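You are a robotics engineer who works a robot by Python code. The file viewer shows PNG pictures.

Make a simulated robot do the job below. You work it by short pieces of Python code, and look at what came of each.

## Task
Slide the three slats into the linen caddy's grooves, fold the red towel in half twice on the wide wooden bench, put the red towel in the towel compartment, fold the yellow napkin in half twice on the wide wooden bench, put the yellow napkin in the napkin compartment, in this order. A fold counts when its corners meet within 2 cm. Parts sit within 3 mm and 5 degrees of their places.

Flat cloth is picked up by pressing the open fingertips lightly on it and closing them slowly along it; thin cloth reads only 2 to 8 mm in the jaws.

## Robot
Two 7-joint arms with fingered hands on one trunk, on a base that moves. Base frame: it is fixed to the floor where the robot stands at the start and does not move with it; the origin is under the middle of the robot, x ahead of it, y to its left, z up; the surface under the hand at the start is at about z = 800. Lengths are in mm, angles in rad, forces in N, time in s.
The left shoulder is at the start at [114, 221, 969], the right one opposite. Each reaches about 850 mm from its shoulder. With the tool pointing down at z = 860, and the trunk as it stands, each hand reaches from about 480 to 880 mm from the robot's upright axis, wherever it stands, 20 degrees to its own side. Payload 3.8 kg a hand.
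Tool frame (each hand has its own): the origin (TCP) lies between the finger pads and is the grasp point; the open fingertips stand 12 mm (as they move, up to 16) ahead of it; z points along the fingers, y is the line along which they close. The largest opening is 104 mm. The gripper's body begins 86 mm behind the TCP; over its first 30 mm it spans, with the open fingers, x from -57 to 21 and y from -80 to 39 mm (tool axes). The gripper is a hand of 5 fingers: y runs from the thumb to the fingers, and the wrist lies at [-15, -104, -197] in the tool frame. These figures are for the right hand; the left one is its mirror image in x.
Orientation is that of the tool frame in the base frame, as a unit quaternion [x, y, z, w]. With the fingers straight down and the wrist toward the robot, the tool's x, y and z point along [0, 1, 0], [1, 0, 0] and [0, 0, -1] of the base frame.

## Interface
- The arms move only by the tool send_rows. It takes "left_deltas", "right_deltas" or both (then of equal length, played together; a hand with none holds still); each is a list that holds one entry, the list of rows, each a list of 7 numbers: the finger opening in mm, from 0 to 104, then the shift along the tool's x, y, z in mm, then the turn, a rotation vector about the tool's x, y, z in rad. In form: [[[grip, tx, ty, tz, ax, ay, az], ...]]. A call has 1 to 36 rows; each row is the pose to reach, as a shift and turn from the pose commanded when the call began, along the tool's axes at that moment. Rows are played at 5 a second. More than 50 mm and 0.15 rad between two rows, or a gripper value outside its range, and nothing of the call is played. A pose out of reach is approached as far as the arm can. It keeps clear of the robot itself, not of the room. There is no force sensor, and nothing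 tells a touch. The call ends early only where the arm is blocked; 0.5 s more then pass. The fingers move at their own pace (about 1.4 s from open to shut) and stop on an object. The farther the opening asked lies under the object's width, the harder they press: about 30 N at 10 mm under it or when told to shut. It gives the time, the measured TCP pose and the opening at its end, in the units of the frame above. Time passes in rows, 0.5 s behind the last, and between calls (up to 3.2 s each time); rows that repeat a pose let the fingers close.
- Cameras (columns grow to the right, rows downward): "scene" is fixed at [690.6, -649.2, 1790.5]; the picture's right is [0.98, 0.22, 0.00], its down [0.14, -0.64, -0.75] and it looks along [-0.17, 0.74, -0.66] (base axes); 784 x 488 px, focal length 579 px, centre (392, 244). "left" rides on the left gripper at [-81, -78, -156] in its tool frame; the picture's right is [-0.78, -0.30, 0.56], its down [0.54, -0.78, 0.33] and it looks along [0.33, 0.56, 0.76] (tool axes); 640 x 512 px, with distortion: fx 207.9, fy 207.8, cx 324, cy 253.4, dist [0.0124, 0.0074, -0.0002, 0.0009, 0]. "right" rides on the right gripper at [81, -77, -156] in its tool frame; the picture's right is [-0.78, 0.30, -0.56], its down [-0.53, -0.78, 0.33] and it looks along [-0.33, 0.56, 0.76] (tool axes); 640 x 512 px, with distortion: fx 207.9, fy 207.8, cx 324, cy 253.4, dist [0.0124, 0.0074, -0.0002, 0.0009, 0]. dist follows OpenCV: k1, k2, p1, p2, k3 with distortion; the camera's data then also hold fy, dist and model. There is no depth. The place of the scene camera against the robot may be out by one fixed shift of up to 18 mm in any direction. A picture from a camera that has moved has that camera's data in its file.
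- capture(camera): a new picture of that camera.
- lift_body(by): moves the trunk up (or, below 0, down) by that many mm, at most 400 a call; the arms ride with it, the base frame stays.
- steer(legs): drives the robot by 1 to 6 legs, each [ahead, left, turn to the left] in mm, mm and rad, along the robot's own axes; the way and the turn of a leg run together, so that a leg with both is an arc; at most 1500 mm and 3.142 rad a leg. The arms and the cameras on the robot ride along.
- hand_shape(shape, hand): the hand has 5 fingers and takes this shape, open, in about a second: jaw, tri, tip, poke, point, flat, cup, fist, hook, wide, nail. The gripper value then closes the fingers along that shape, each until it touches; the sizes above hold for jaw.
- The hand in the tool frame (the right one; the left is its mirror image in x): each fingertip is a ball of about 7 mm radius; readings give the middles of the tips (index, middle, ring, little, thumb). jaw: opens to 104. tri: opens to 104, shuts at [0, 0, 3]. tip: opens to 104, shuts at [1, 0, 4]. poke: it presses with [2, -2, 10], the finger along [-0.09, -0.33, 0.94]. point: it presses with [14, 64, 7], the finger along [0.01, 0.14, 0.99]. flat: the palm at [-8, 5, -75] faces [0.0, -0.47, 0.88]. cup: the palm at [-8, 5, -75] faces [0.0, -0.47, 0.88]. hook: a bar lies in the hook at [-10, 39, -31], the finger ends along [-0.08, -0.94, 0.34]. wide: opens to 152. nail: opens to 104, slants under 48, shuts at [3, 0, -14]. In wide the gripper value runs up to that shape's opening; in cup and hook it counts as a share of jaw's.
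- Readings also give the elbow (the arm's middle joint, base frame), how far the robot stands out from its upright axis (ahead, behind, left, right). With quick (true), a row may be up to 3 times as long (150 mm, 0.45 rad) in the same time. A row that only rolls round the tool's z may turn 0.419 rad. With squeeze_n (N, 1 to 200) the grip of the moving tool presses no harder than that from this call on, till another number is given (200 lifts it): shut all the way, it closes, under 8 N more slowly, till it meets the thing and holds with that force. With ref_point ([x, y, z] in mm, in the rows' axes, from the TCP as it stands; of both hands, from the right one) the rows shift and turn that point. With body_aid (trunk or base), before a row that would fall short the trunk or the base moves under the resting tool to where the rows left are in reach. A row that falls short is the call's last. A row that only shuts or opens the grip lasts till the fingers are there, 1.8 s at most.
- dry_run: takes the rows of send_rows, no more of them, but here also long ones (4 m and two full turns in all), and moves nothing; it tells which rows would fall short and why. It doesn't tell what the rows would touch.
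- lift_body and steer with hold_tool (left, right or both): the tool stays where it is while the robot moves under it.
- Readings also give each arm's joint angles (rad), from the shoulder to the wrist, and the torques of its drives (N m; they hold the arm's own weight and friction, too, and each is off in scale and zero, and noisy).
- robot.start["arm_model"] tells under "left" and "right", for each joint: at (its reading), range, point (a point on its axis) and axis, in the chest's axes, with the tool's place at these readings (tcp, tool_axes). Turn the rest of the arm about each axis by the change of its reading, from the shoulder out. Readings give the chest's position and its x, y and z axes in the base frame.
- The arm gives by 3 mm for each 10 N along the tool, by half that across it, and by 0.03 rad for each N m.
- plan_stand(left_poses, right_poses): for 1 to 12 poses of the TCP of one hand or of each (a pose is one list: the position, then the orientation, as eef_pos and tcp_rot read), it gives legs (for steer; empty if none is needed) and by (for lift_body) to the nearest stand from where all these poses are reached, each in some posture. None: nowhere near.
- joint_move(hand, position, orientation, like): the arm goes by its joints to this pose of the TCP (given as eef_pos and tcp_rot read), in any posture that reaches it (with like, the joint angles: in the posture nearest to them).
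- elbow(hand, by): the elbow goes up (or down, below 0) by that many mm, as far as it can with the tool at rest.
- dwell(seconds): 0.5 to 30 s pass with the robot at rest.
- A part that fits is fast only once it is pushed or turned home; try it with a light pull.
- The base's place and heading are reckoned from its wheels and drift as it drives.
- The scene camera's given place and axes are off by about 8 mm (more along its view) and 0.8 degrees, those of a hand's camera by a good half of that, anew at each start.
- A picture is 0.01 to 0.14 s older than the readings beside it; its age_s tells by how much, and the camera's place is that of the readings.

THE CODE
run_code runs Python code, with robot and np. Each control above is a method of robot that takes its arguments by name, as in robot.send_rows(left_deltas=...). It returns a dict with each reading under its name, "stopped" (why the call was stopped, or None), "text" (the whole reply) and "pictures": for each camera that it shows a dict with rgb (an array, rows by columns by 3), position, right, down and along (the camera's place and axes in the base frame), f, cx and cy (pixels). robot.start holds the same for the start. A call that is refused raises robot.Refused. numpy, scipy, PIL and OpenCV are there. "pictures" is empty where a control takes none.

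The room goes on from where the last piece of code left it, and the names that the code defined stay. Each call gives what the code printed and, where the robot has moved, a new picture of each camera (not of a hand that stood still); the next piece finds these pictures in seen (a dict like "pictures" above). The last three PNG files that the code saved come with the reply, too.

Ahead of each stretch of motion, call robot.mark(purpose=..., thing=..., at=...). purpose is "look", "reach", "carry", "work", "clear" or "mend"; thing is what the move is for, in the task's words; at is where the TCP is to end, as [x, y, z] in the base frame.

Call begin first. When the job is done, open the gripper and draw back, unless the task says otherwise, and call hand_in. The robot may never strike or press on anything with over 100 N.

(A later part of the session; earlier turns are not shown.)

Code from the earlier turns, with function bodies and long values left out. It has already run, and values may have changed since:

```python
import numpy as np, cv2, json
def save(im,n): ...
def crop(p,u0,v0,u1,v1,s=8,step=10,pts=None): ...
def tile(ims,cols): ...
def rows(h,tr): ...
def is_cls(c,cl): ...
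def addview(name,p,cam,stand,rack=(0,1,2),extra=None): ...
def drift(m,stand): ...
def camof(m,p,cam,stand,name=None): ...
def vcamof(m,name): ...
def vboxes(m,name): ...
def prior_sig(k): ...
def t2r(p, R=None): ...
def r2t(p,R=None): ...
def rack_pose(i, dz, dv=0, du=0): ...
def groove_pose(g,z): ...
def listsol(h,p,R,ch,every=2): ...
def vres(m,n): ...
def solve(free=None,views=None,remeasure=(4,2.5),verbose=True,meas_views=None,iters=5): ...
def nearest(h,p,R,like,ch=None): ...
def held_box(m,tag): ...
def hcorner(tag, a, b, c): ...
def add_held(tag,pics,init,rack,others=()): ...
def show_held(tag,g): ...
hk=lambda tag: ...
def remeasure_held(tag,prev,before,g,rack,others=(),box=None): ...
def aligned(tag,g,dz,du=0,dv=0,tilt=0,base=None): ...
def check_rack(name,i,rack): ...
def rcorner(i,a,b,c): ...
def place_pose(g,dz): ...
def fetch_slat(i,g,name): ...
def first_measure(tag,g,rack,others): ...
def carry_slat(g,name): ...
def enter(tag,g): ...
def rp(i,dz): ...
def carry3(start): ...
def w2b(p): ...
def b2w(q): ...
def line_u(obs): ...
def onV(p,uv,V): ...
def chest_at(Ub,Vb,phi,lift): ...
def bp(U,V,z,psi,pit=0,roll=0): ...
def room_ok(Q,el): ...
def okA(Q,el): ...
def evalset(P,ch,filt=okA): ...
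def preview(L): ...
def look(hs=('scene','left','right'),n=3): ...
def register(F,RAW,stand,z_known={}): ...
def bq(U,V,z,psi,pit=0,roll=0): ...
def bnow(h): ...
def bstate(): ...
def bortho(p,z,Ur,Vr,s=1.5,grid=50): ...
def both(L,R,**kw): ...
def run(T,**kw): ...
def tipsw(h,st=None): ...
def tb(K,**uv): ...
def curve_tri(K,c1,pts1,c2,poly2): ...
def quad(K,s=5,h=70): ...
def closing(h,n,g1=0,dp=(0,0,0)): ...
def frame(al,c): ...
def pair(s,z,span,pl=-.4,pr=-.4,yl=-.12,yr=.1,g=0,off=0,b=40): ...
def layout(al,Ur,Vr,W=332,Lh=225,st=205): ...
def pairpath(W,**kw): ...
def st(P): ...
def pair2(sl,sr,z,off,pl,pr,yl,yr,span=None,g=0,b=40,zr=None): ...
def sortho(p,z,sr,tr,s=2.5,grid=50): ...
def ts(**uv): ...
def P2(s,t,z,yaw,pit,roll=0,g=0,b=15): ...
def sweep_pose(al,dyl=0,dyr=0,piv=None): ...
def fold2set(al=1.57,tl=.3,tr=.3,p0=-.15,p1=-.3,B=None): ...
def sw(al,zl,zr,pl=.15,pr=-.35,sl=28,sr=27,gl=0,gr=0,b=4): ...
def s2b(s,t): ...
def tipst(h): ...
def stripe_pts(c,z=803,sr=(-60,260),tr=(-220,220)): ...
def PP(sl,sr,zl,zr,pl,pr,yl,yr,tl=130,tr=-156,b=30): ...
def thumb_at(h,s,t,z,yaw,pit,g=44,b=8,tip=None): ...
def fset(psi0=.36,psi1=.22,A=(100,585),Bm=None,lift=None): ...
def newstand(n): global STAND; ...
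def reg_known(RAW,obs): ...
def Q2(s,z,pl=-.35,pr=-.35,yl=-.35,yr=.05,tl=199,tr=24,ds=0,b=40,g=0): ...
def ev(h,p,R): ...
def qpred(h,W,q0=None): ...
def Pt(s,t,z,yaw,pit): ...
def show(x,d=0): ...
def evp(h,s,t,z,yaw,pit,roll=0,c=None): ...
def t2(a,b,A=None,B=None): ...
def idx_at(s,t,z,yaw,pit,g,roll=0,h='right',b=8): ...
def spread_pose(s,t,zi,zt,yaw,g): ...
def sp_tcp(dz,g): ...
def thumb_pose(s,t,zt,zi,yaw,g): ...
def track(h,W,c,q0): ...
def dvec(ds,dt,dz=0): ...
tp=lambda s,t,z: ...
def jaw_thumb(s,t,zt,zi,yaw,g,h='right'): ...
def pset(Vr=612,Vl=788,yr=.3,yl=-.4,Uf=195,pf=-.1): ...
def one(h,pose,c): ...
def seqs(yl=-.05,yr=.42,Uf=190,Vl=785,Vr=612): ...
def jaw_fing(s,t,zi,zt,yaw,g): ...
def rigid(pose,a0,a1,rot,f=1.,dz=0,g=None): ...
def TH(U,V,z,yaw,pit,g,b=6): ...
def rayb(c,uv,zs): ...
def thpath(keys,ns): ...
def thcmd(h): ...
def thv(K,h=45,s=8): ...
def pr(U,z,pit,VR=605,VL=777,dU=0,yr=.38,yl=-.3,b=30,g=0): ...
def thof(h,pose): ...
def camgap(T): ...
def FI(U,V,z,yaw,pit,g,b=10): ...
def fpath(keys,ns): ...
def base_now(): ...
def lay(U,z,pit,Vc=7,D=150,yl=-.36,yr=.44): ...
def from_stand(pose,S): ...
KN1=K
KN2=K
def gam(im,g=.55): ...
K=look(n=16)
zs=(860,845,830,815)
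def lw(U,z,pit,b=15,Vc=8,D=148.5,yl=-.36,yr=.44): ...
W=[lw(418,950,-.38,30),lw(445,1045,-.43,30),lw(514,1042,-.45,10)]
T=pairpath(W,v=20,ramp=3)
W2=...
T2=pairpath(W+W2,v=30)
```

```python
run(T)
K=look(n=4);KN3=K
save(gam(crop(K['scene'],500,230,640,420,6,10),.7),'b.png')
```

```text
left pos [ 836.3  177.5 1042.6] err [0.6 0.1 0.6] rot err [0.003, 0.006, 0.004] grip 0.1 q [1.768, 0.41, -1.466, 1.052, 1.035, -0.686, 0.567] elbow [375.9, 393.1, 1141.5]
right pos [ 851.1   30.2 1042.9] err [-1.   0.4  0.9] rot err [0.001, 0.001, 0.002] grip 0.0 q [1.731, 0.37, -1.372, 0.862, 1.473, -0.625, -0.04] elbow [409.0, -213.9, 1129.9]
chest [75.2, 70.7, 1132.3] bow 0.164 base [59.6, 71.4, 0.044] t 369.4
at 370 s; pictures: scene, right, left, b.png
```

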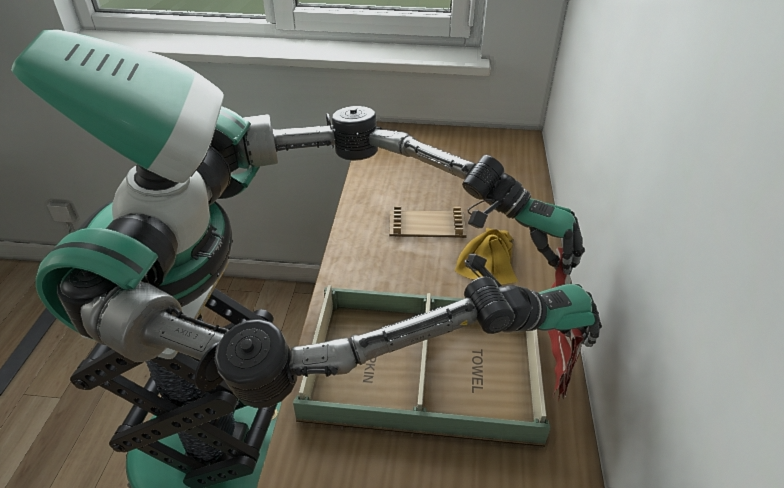

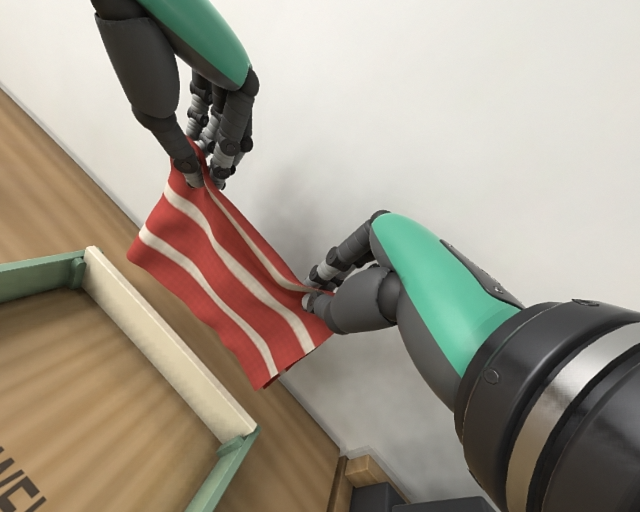

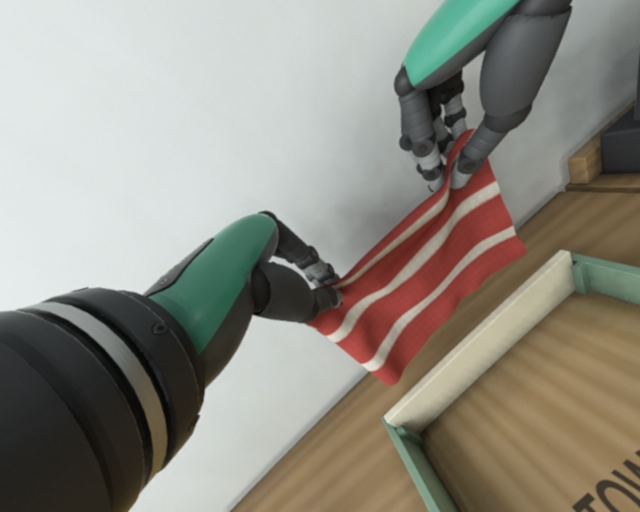

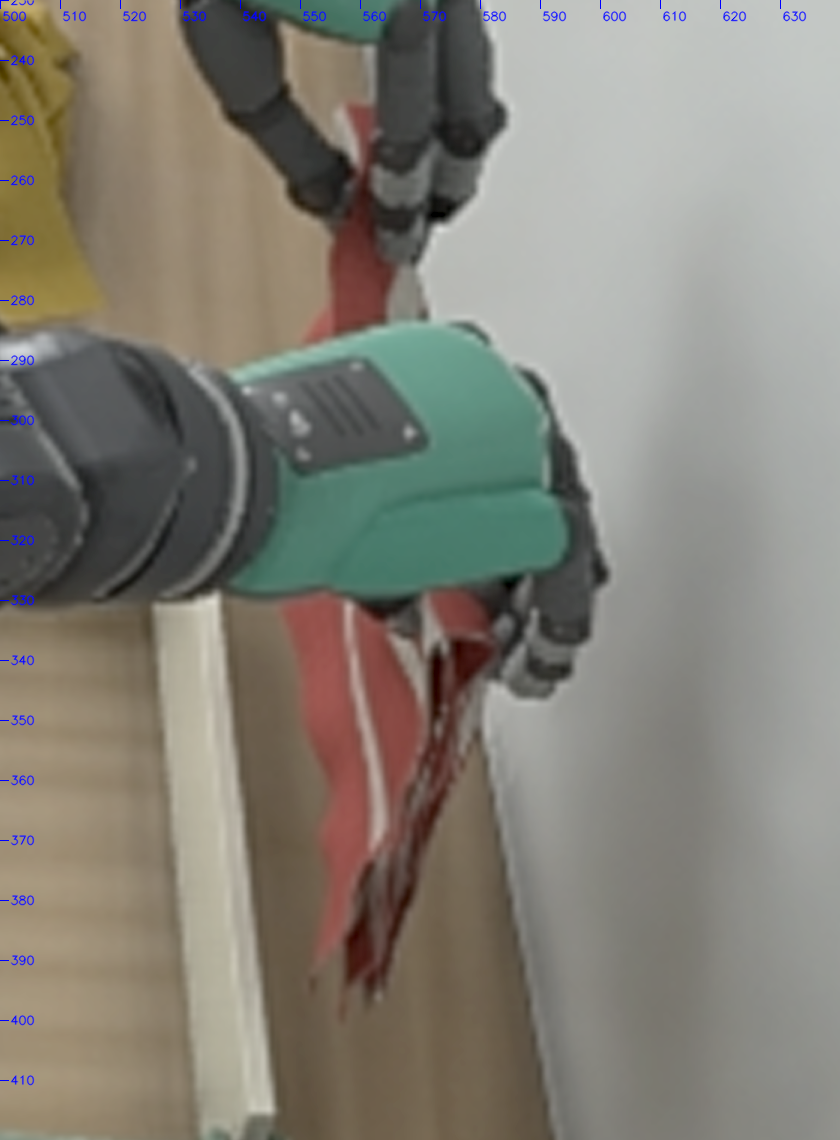

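```python
print('hem',tb(K,right=(254,390),scene=(552,394),left=(523,255)),'spine',tb(K,left=(392,387),right=(127,257)))
print('slat',tb(K,left=(384,418),right=(90,246)),tb(K,left=(565,250),right=(254,428)))
print(rayb('scene',(557,400),(900,890)),rayb('scene',(563,397),(900,890)))
```

```text
hem (array([501.7, -98.6, 896.4]), [[0.7, -2.8], [-0.3, 0.4], [2.3, 0.1]]) spine (array([502.3, 117.7, 883.2]), [[0.5, 0.6], [0.8, -0.4]])
slat (array([485.7, 146.1, 879. ]), [[1.2, 1.6], [2.0, -0.8]]) (array([ 485.4, -127.5,  880.2]), [[2.6, 0.9], [1.4, -2.1]])
[[509.0, -112.0, 900.0], [512.0, -105.0, 890.0]] [[520.0, -104.0, 900.0], [523.0, -97.0, 890.0]]
at 370 s; pictures: none, as the robot has not moved
```

```python
robot.mark(purpose='carry',thing='red towel',at=t2r(b2w([336,7,862])).round().tolist())
W2=[lw(515,988,-.45,10),lw(480,968,-.45),lw(445,950,-.42),lw(415,920,-.38),lw(385,888,-.32),lw(357,870,-.27),lw(338,863,-.24,yl=-.38,yr=.45)]
T=pairpath(W2,v=15)
print(len(T['left']),camgap(T))
run(T)
K=look(n=6)
save(gam(crop(K['scene'],405,280,555,430,8,10),.7),'b.png')
save(np.hstack([sortho(K[c],812,(250,500),(-150,160),2.6,20) for c in ('left','right')]),'a.png')
```

```text
21 89.95616544115856
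left pos [658.2 157.9 863.4] err [-2.6 -0.   0.4] rot err [0.001, -0.0, 0.004] grip 0.1 q [1.485, 0.73, -1.557, 1.791, 0.606, -0.897, 1.072] elbow [324.8, 474.5, 1071.9]
right pos [676.5   9.8 863.4] err [-0.7 -0.5  0.4] rot err [0.001, 0.001, 0.001] grip 0.0 q [1.482, 0.808, -1.534, 1.714, 0.878, -0.672, 0.667] elbow [347.3, -328.1, 1078.4]
chest [74.1, 70.8, 1135.9] bow 0.162 base [59.6, 71.4, 0.044] t 374.7
at 375 s; pictures: scene, right, left, b.png, a.png
```

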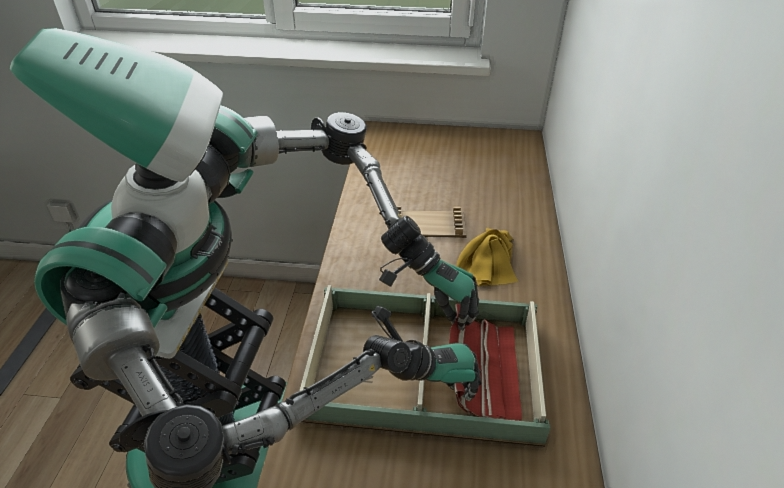

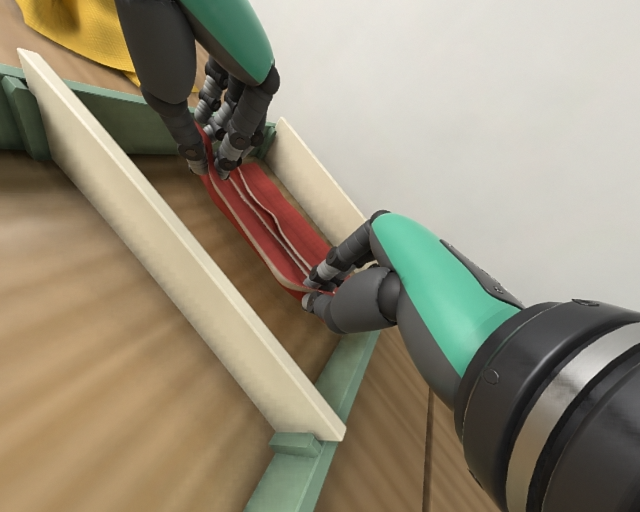

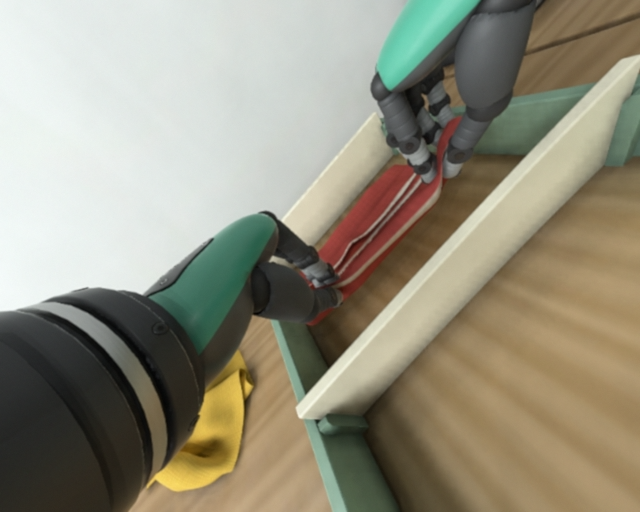

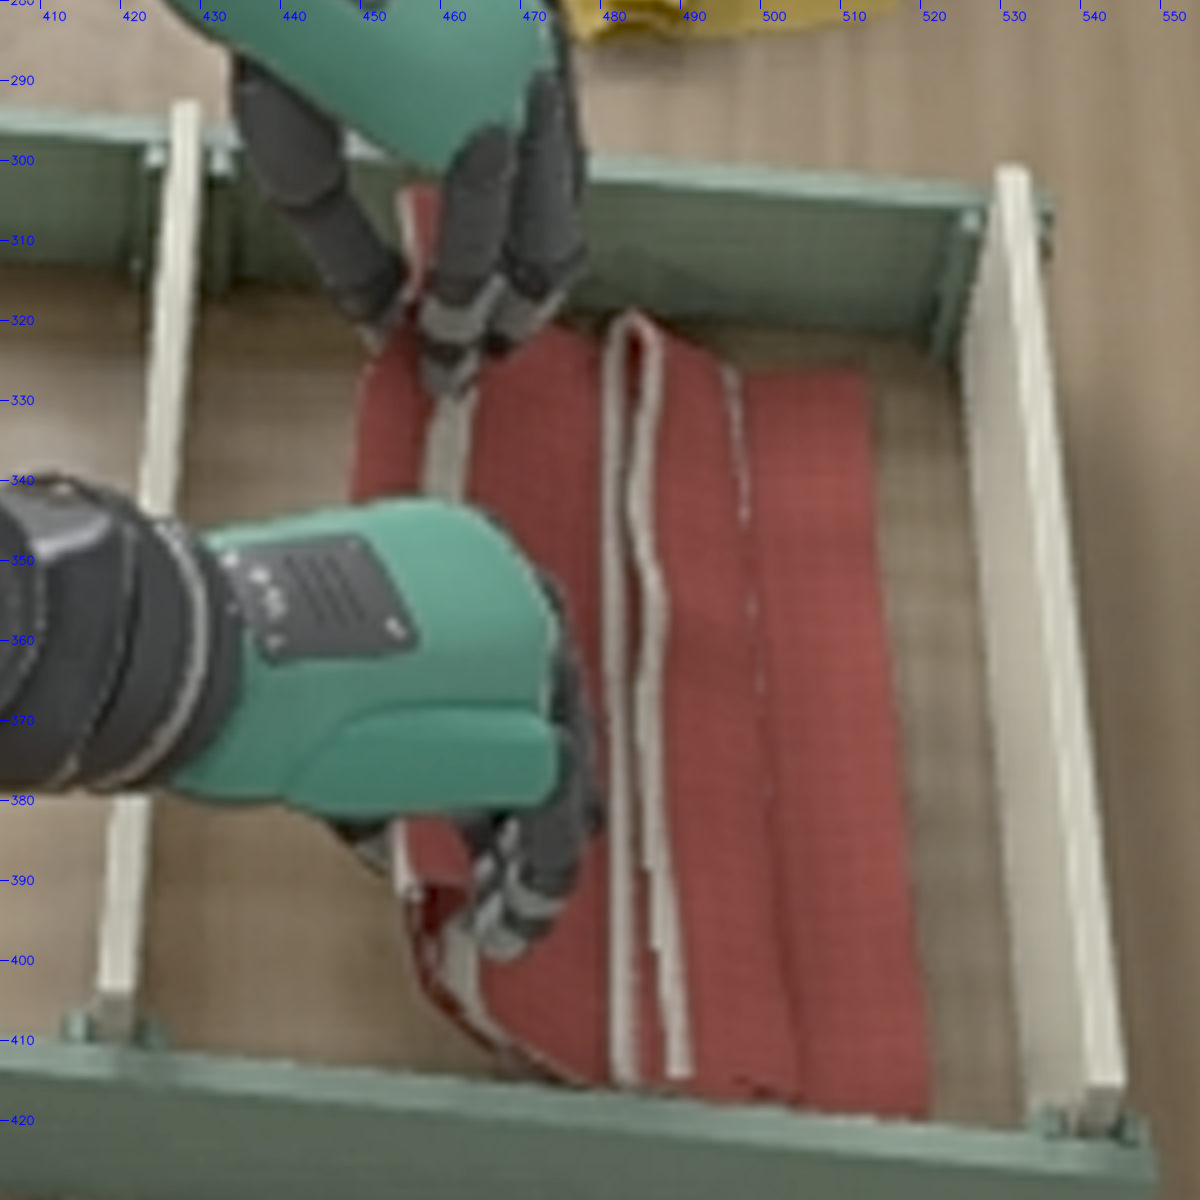

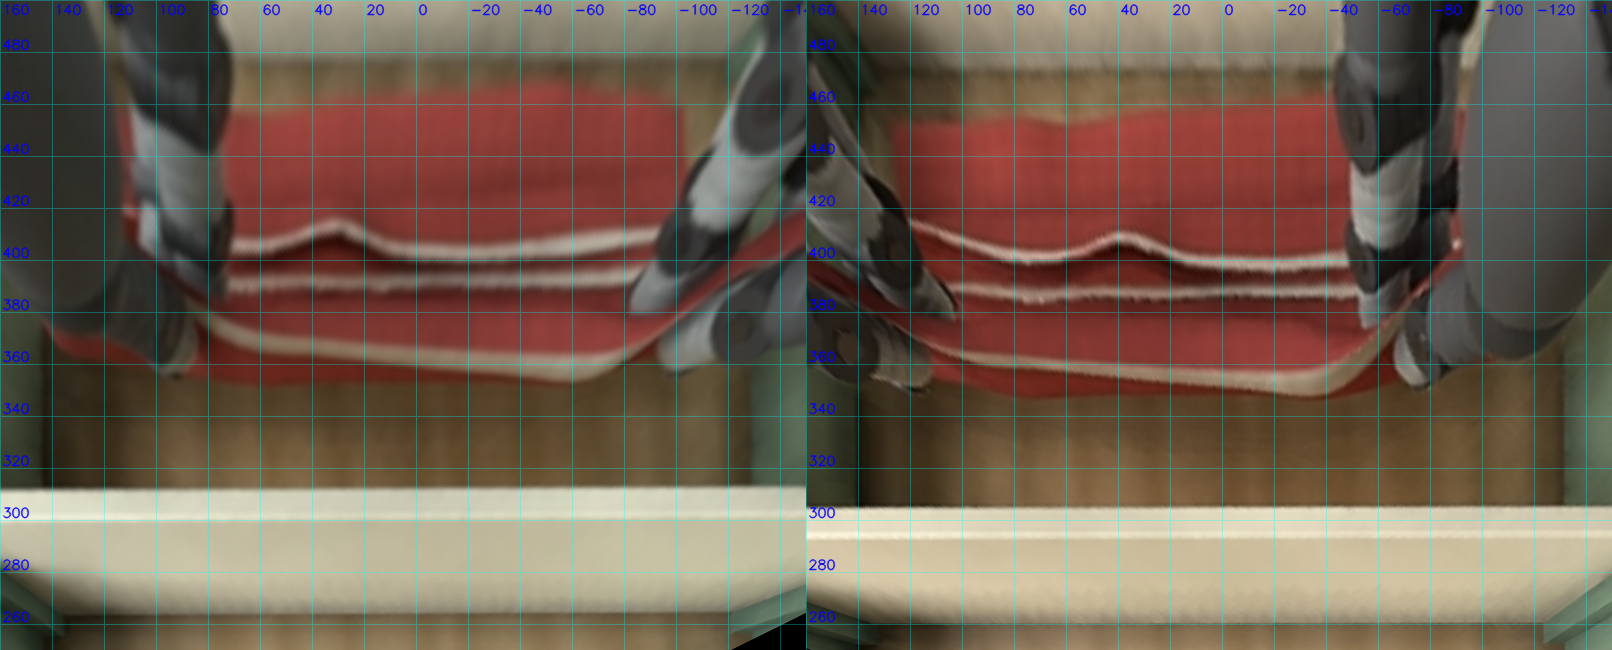

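```python
robot.mark(purpose='mend',thing='red towel',at=t2r(b2w([420,7,995])).round().tolist())
T=pairpath([lw(372,905,-.32,25),lw(402,960,-.42,25),lw(420,995,-.47)],v=20)
print(len(T['left']),camgap(T))
run(T)
K=look(n=6);KN4=K
save(gam(crop(K['scene'],460,270,580,430,8,10),.7),'b.png')
```

```text
10 90.91684159447297
left pos [741.4 166.4 994.3] err [-0.9 -0.6 -0.7] rot err [0.001, 0.005, -0.001] grip 0.1 q [1.658, 0.679, -1.48, 1.627, 0.663, -0.805, 0.995] elbow [339.7, 463.5, 1111.7]
right pos [759.1  18.5 995. ] err [ 0.4 -0.9  0. ] rot err [-0.004, 0.004, 0.001] grip 0.0 q [1.642, 0.726, -1.454, 1.515, 1.037, -0.574, 0.52] elbow [368.9, -310.6, 1111.4]
chest [75.3, 69.5, 1134.5] bow 0.163 base [59.6, 71.4, 0.044] t 377.3
at 378 s; pictures: scene, right, left, b.png
```

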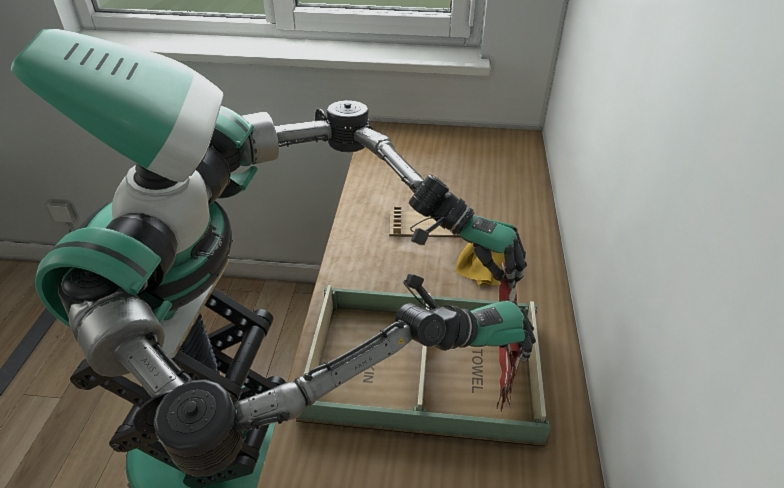

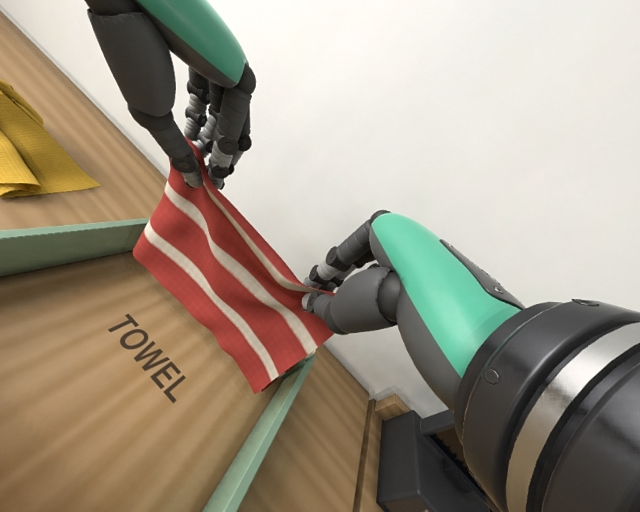

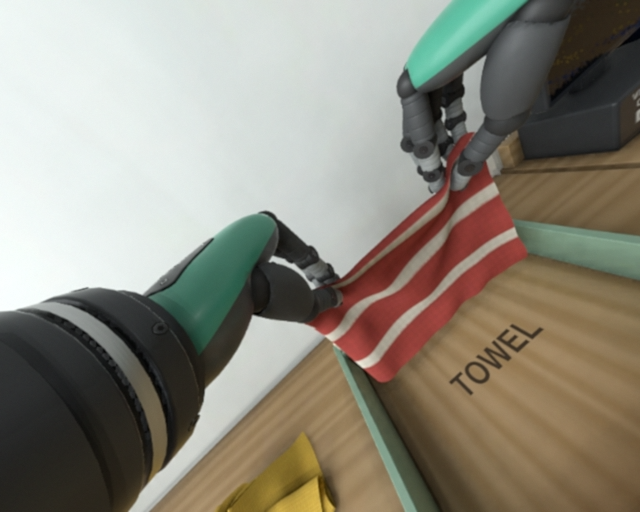

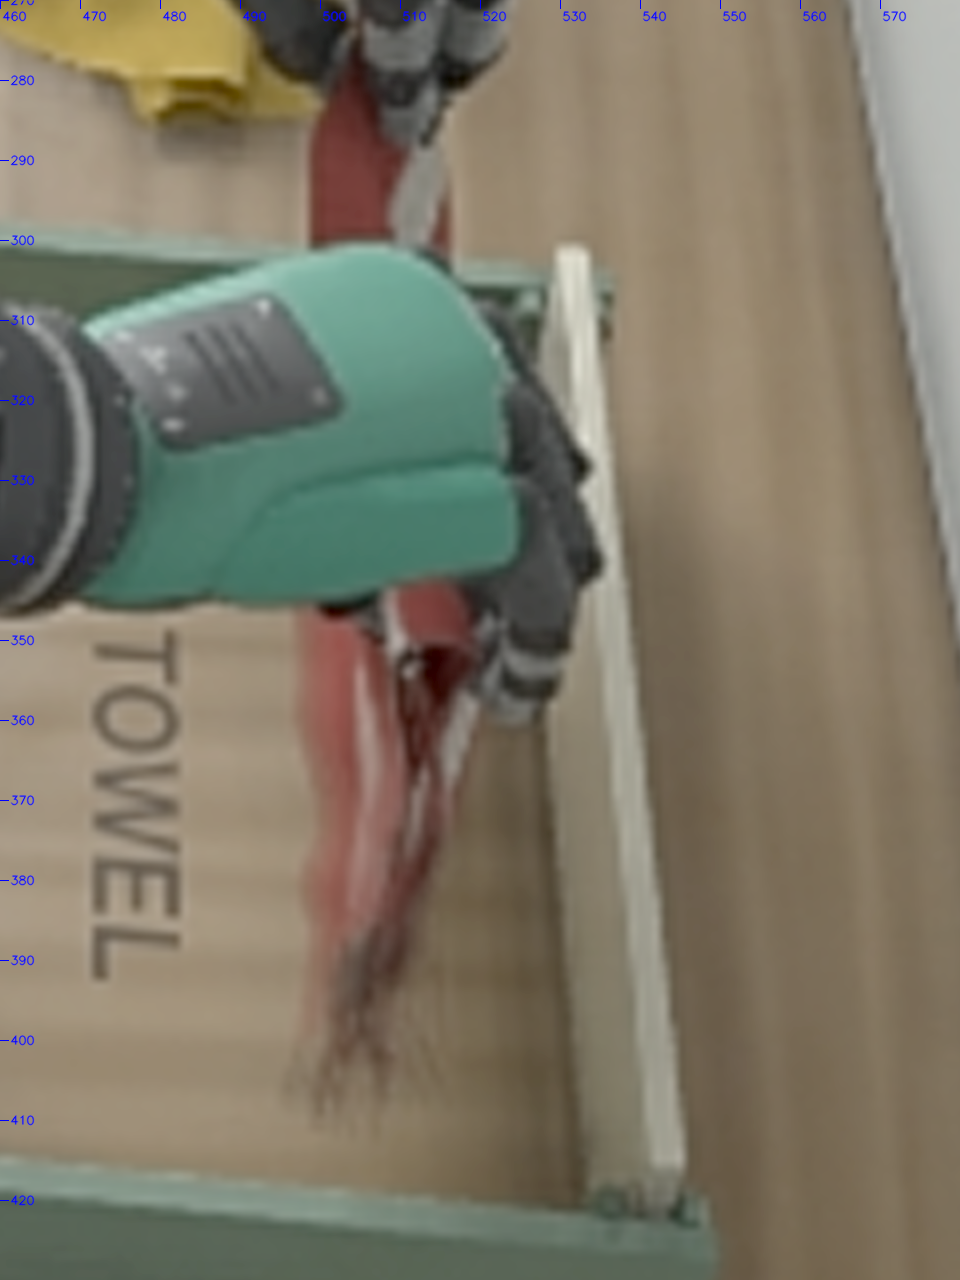

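```python
K=look(n=6);KN4=K
save(gam(crop(K['scene'],480,335,540,420,14,5),.7),'b.png')
```

```text
at 380 s; pictures: b.png
```

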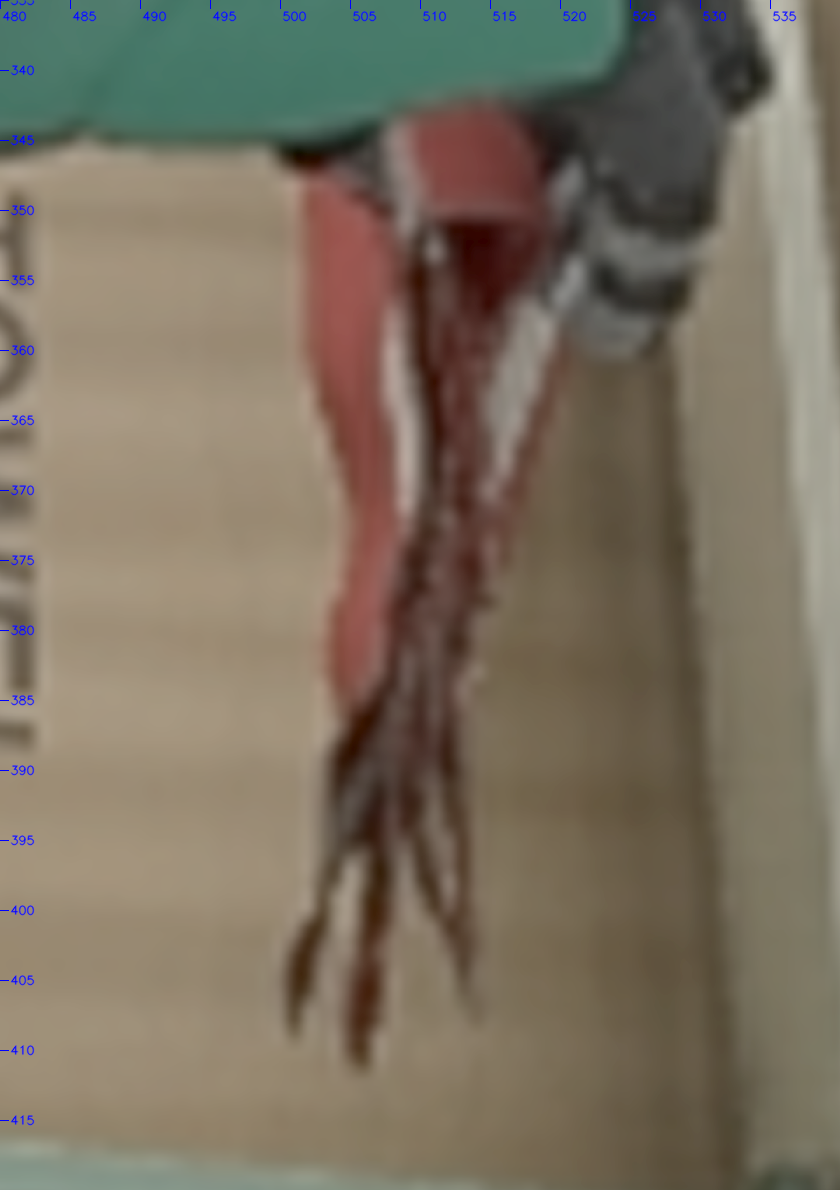

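```python
robot.mark(purpose='carry',thing='red towel',at=t2r(b2w([338,7,863])).round().tolist())
T=pairpath([lw(462,985,-.48,10),lw(473,966,-.48,5),lw(424,947,-.44),lw(386,916,-.38),lw(357,884,-.31),lw(339,863,-.25,yl=-.38,yr=.45)],v=13,ramp=2.5)
print(len(T['left']),camgap(T))
run(T)
K=look(n=6)
save(gam(crop(K['scene'],405,280,555,430,8,10),.7),'b.png')
save(np.hstack([sortho(K[c],812,(250,500),(-150,160),2.6,20) for c in ('left','right')]),'a.png')
```

```text
21 91.59096629331647
left pos [661.3 158.6 863.4] err [-0.5  0.6  0.4] rot err [0.002, 0.001, 0.002] grip 0.1 q [1.491, 0.726, -1.56, 1.785, 0.599, -0.89, 1.075] elbow [329.2, 474.5, 1071.6]
right pos [677.5  11.7 864. ] err [-0.7  1.3  1. ] rot err [-0.003, 0.003, -0.002] grip 0.0 q [1.489, 0.806, -1.539, 1.71, 0.869, -0.665, 0.675] elbow [350.0, -330.4, 1075.2]
chest [75.2, 69.6, 1134.7] bow 0.163 base [59.6, 71.4, 0.044] t 384.2
at 384 s; pictures: scene, right, left, b.png, a.png
```

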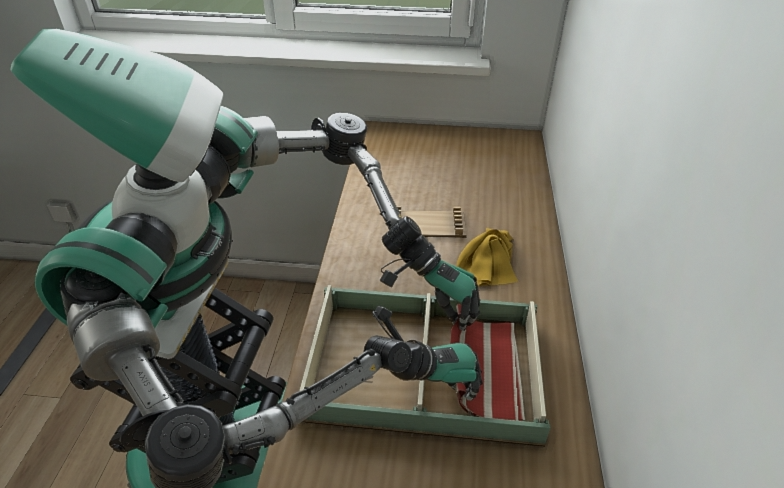

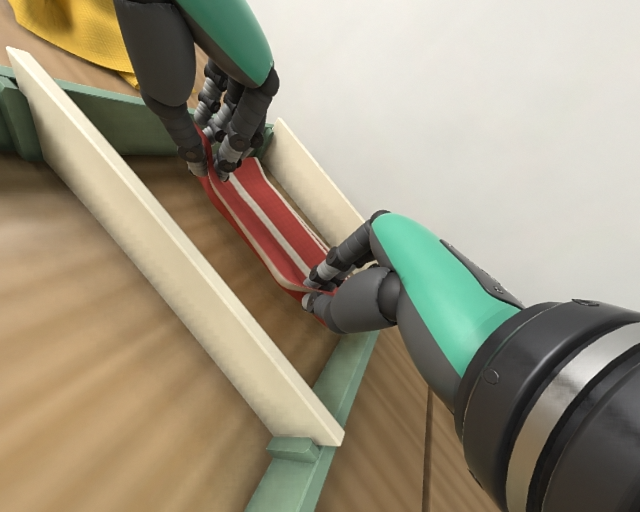

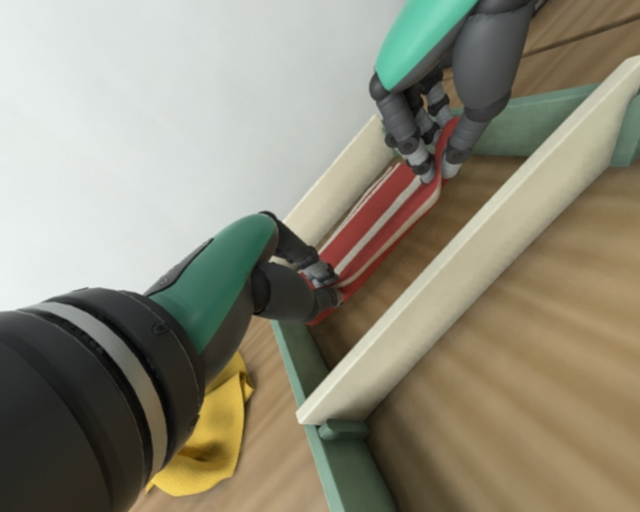

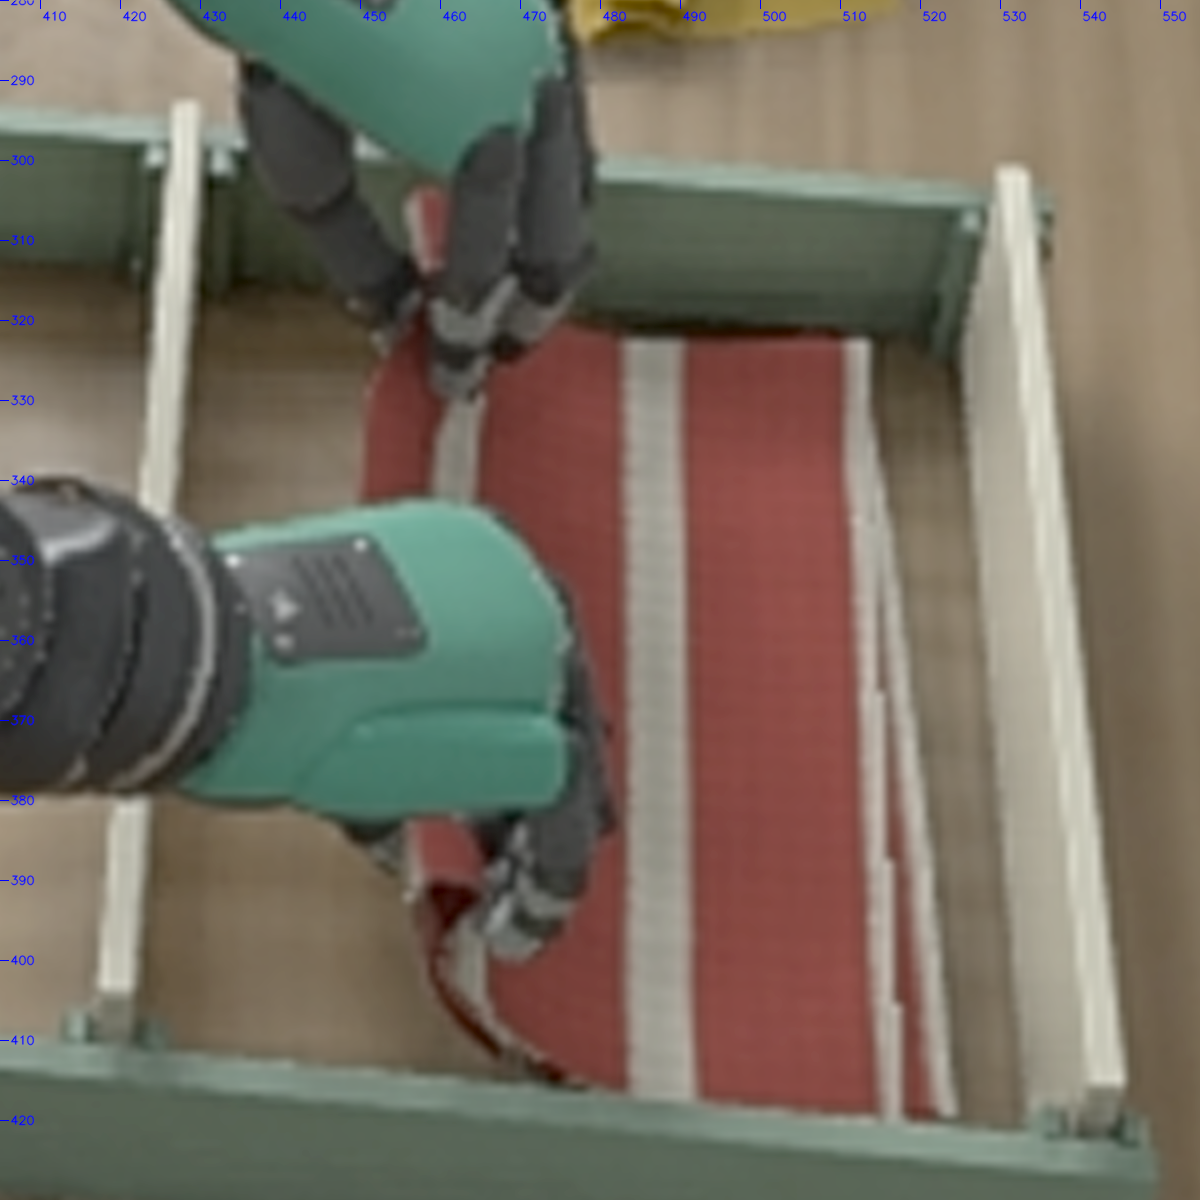

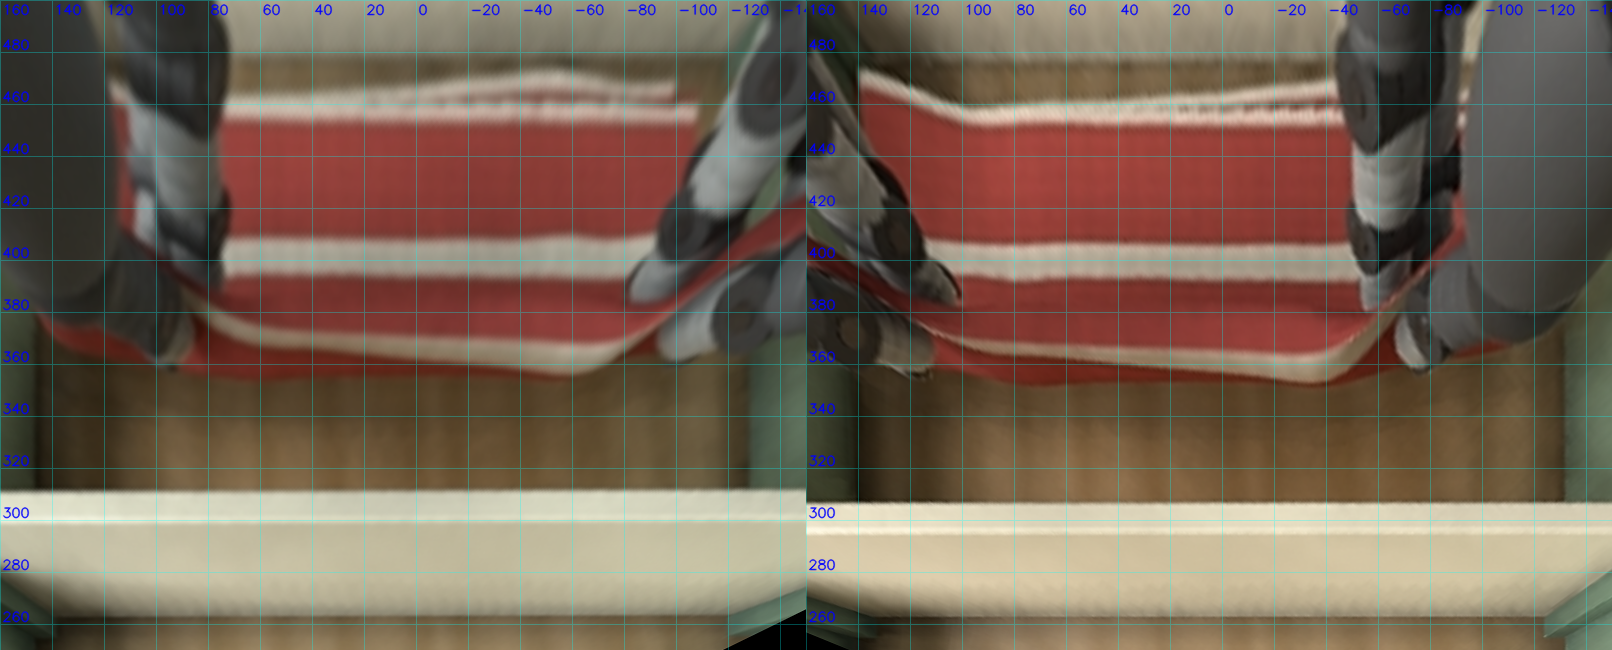

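```python
robot.mark(purpose='clear',thing='red towel',at=t2r(b2w([325,7,945])).round().tolist())
def lg(U,z,pit,g,b=4): return tuple((p[0],p[1],g,b) for p in lw(U,z,pit,yl=-.38,yr=.45))
def lin(keys,ns):
    T={'left':[],'right':[]}
    for a,b,n in zip(keys[:-1],keys[1:],ns):
        for i in range(n):
            L_,R_=lg(*(np.array(a,float)+(np.array(b,float)-np.array(a,float))*(i+1)/n));T['left'].append(L_[:3]);T['right'].append(R_[:3])
    return T
T=lin([(339,863,-.25,0),(334,851,-.24,0),(333,853,-.24,18),(333,861,-.24,46),(333,875,-.25,56),(326,898,-.27,58),(322,945,-.3,58)],[3,2,4,2,2,3])
print(camgap(T))
run(T)
K=look(n=6)
save(gam(crop(K['scene'],405,280,555,430,8,10),.7),'b.png')
save(np.hstack([sortho(K[c],812,(250,500),(-150,160),2.6,20) for c in ('left','right')]),'a.png')
```

```text
90.52293373091948
left pos [643.9 155.8 946.1] err [-1.  -0.4  1.1] rot err [-0.002, 0.005, 0.002] grip 56.6 q [1.59, 0.796, -1.48, 1.939, 0.695, -1.007, 1.056] elbow [317.4, 489.1, 1098.0]
right pos [661.8  10.4 946.4] err [0.5 1.8 1.4] rot err [-0.004, 0.004, -0.003] grip 57.8 q [1.593, 0.895, -1.475, 1.871, 0.942, -0.77, 0.688] elbow [333.6, -345.7, 1103.5]
chest [75.1, 69.5, 1134.5] bow 0.163 base [59.6, 71.4, 0.044] t 388.1
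at 388 s; pictures: scene, right, left, b.png, a.png
```

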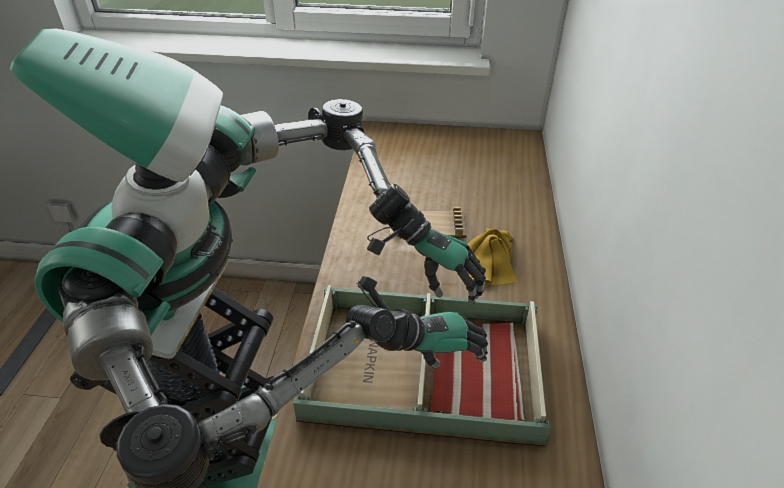

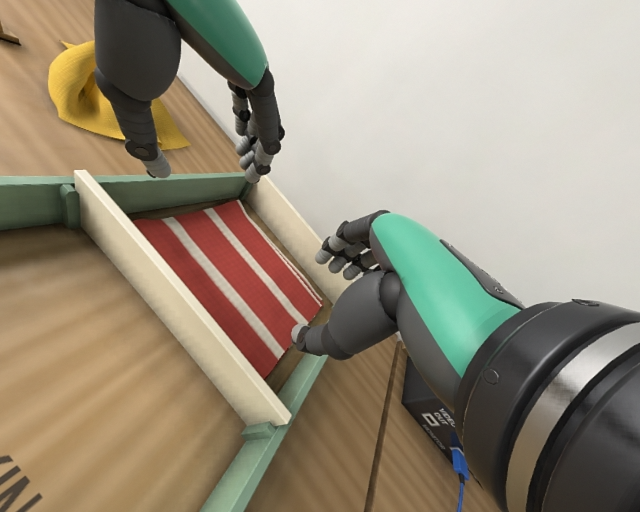

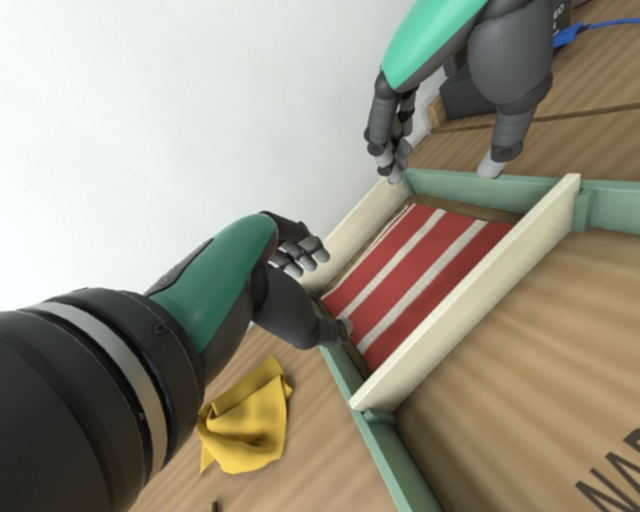

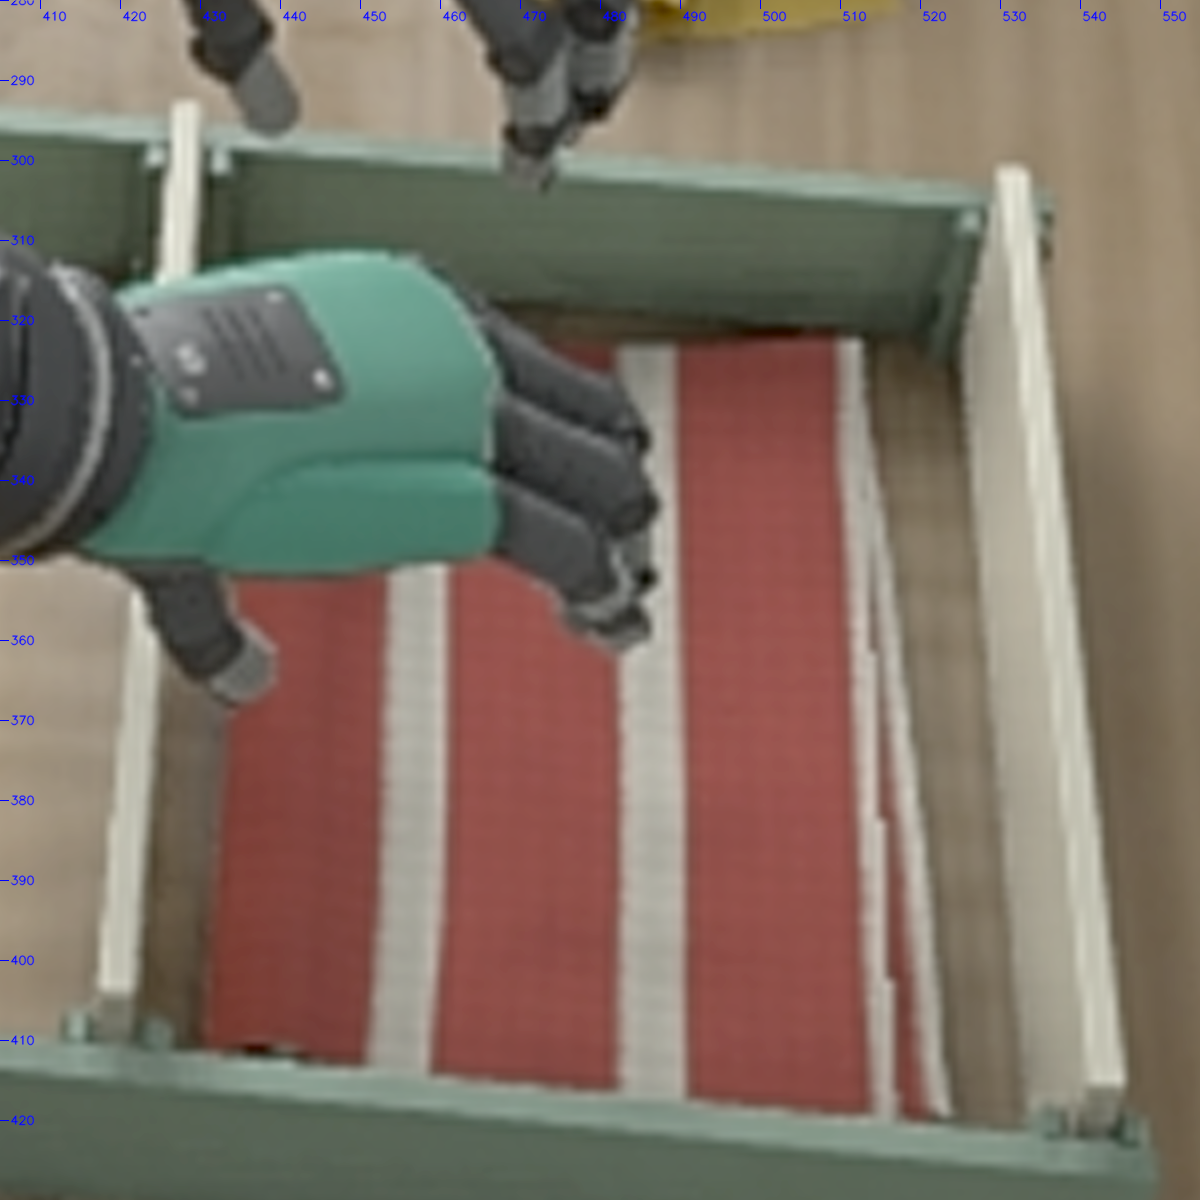

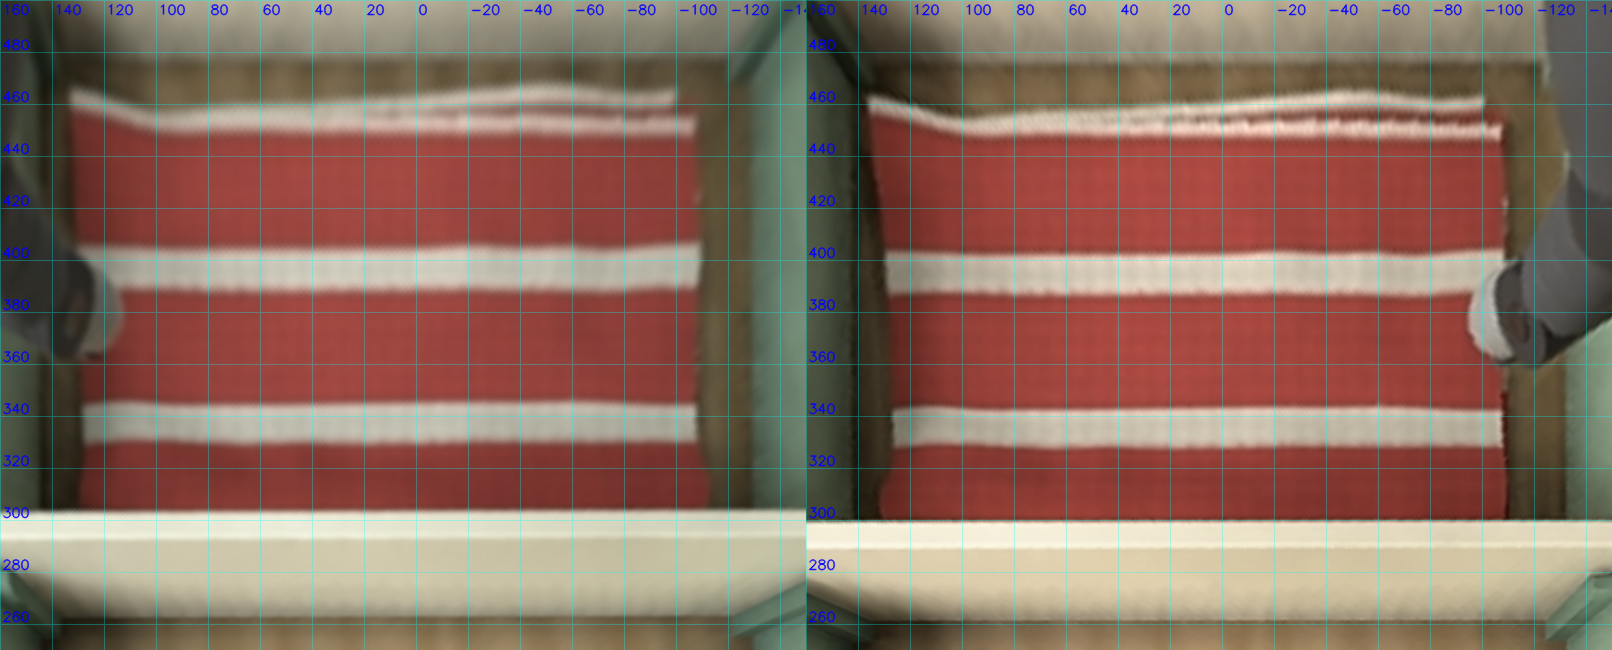

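```python
K=look(n=12);KN5=K
save(gam(np.hstack([crop(K['right'],295,280,335,330,16,5),crop(K['left'],395,190,445,240,16,5)]),.6),'t.png')
print(rayb('scene',(431,400),(825,815)),rayb('scene',(515.5,410),(812,)),rayb('scene',(522.5,418),(812,)))
KN5s=K
ims=[]
for k,c in ((KN1,'scene'),(KN1,'right'),(KN2,'left'),(KN2,'right'),(KN5,'left'),(KN5,'right')):
    ims.append(sortho(k[c],803,(320,540),(250,510),2.2,50))
save(tile(ims,3),'a.png')
save(gam(crop(KN1['scene'],445,218,530,295,14,10),.8),'b.png')
```

```text
[[289.0, -86.0, 825.0], [289.0, -79.0, 815.0]] [[451.0, -81.0, 812.0]] [[463.0, -97.0, 812.0]]
at 388 s; pictures: t.png, a.png, b.png
```

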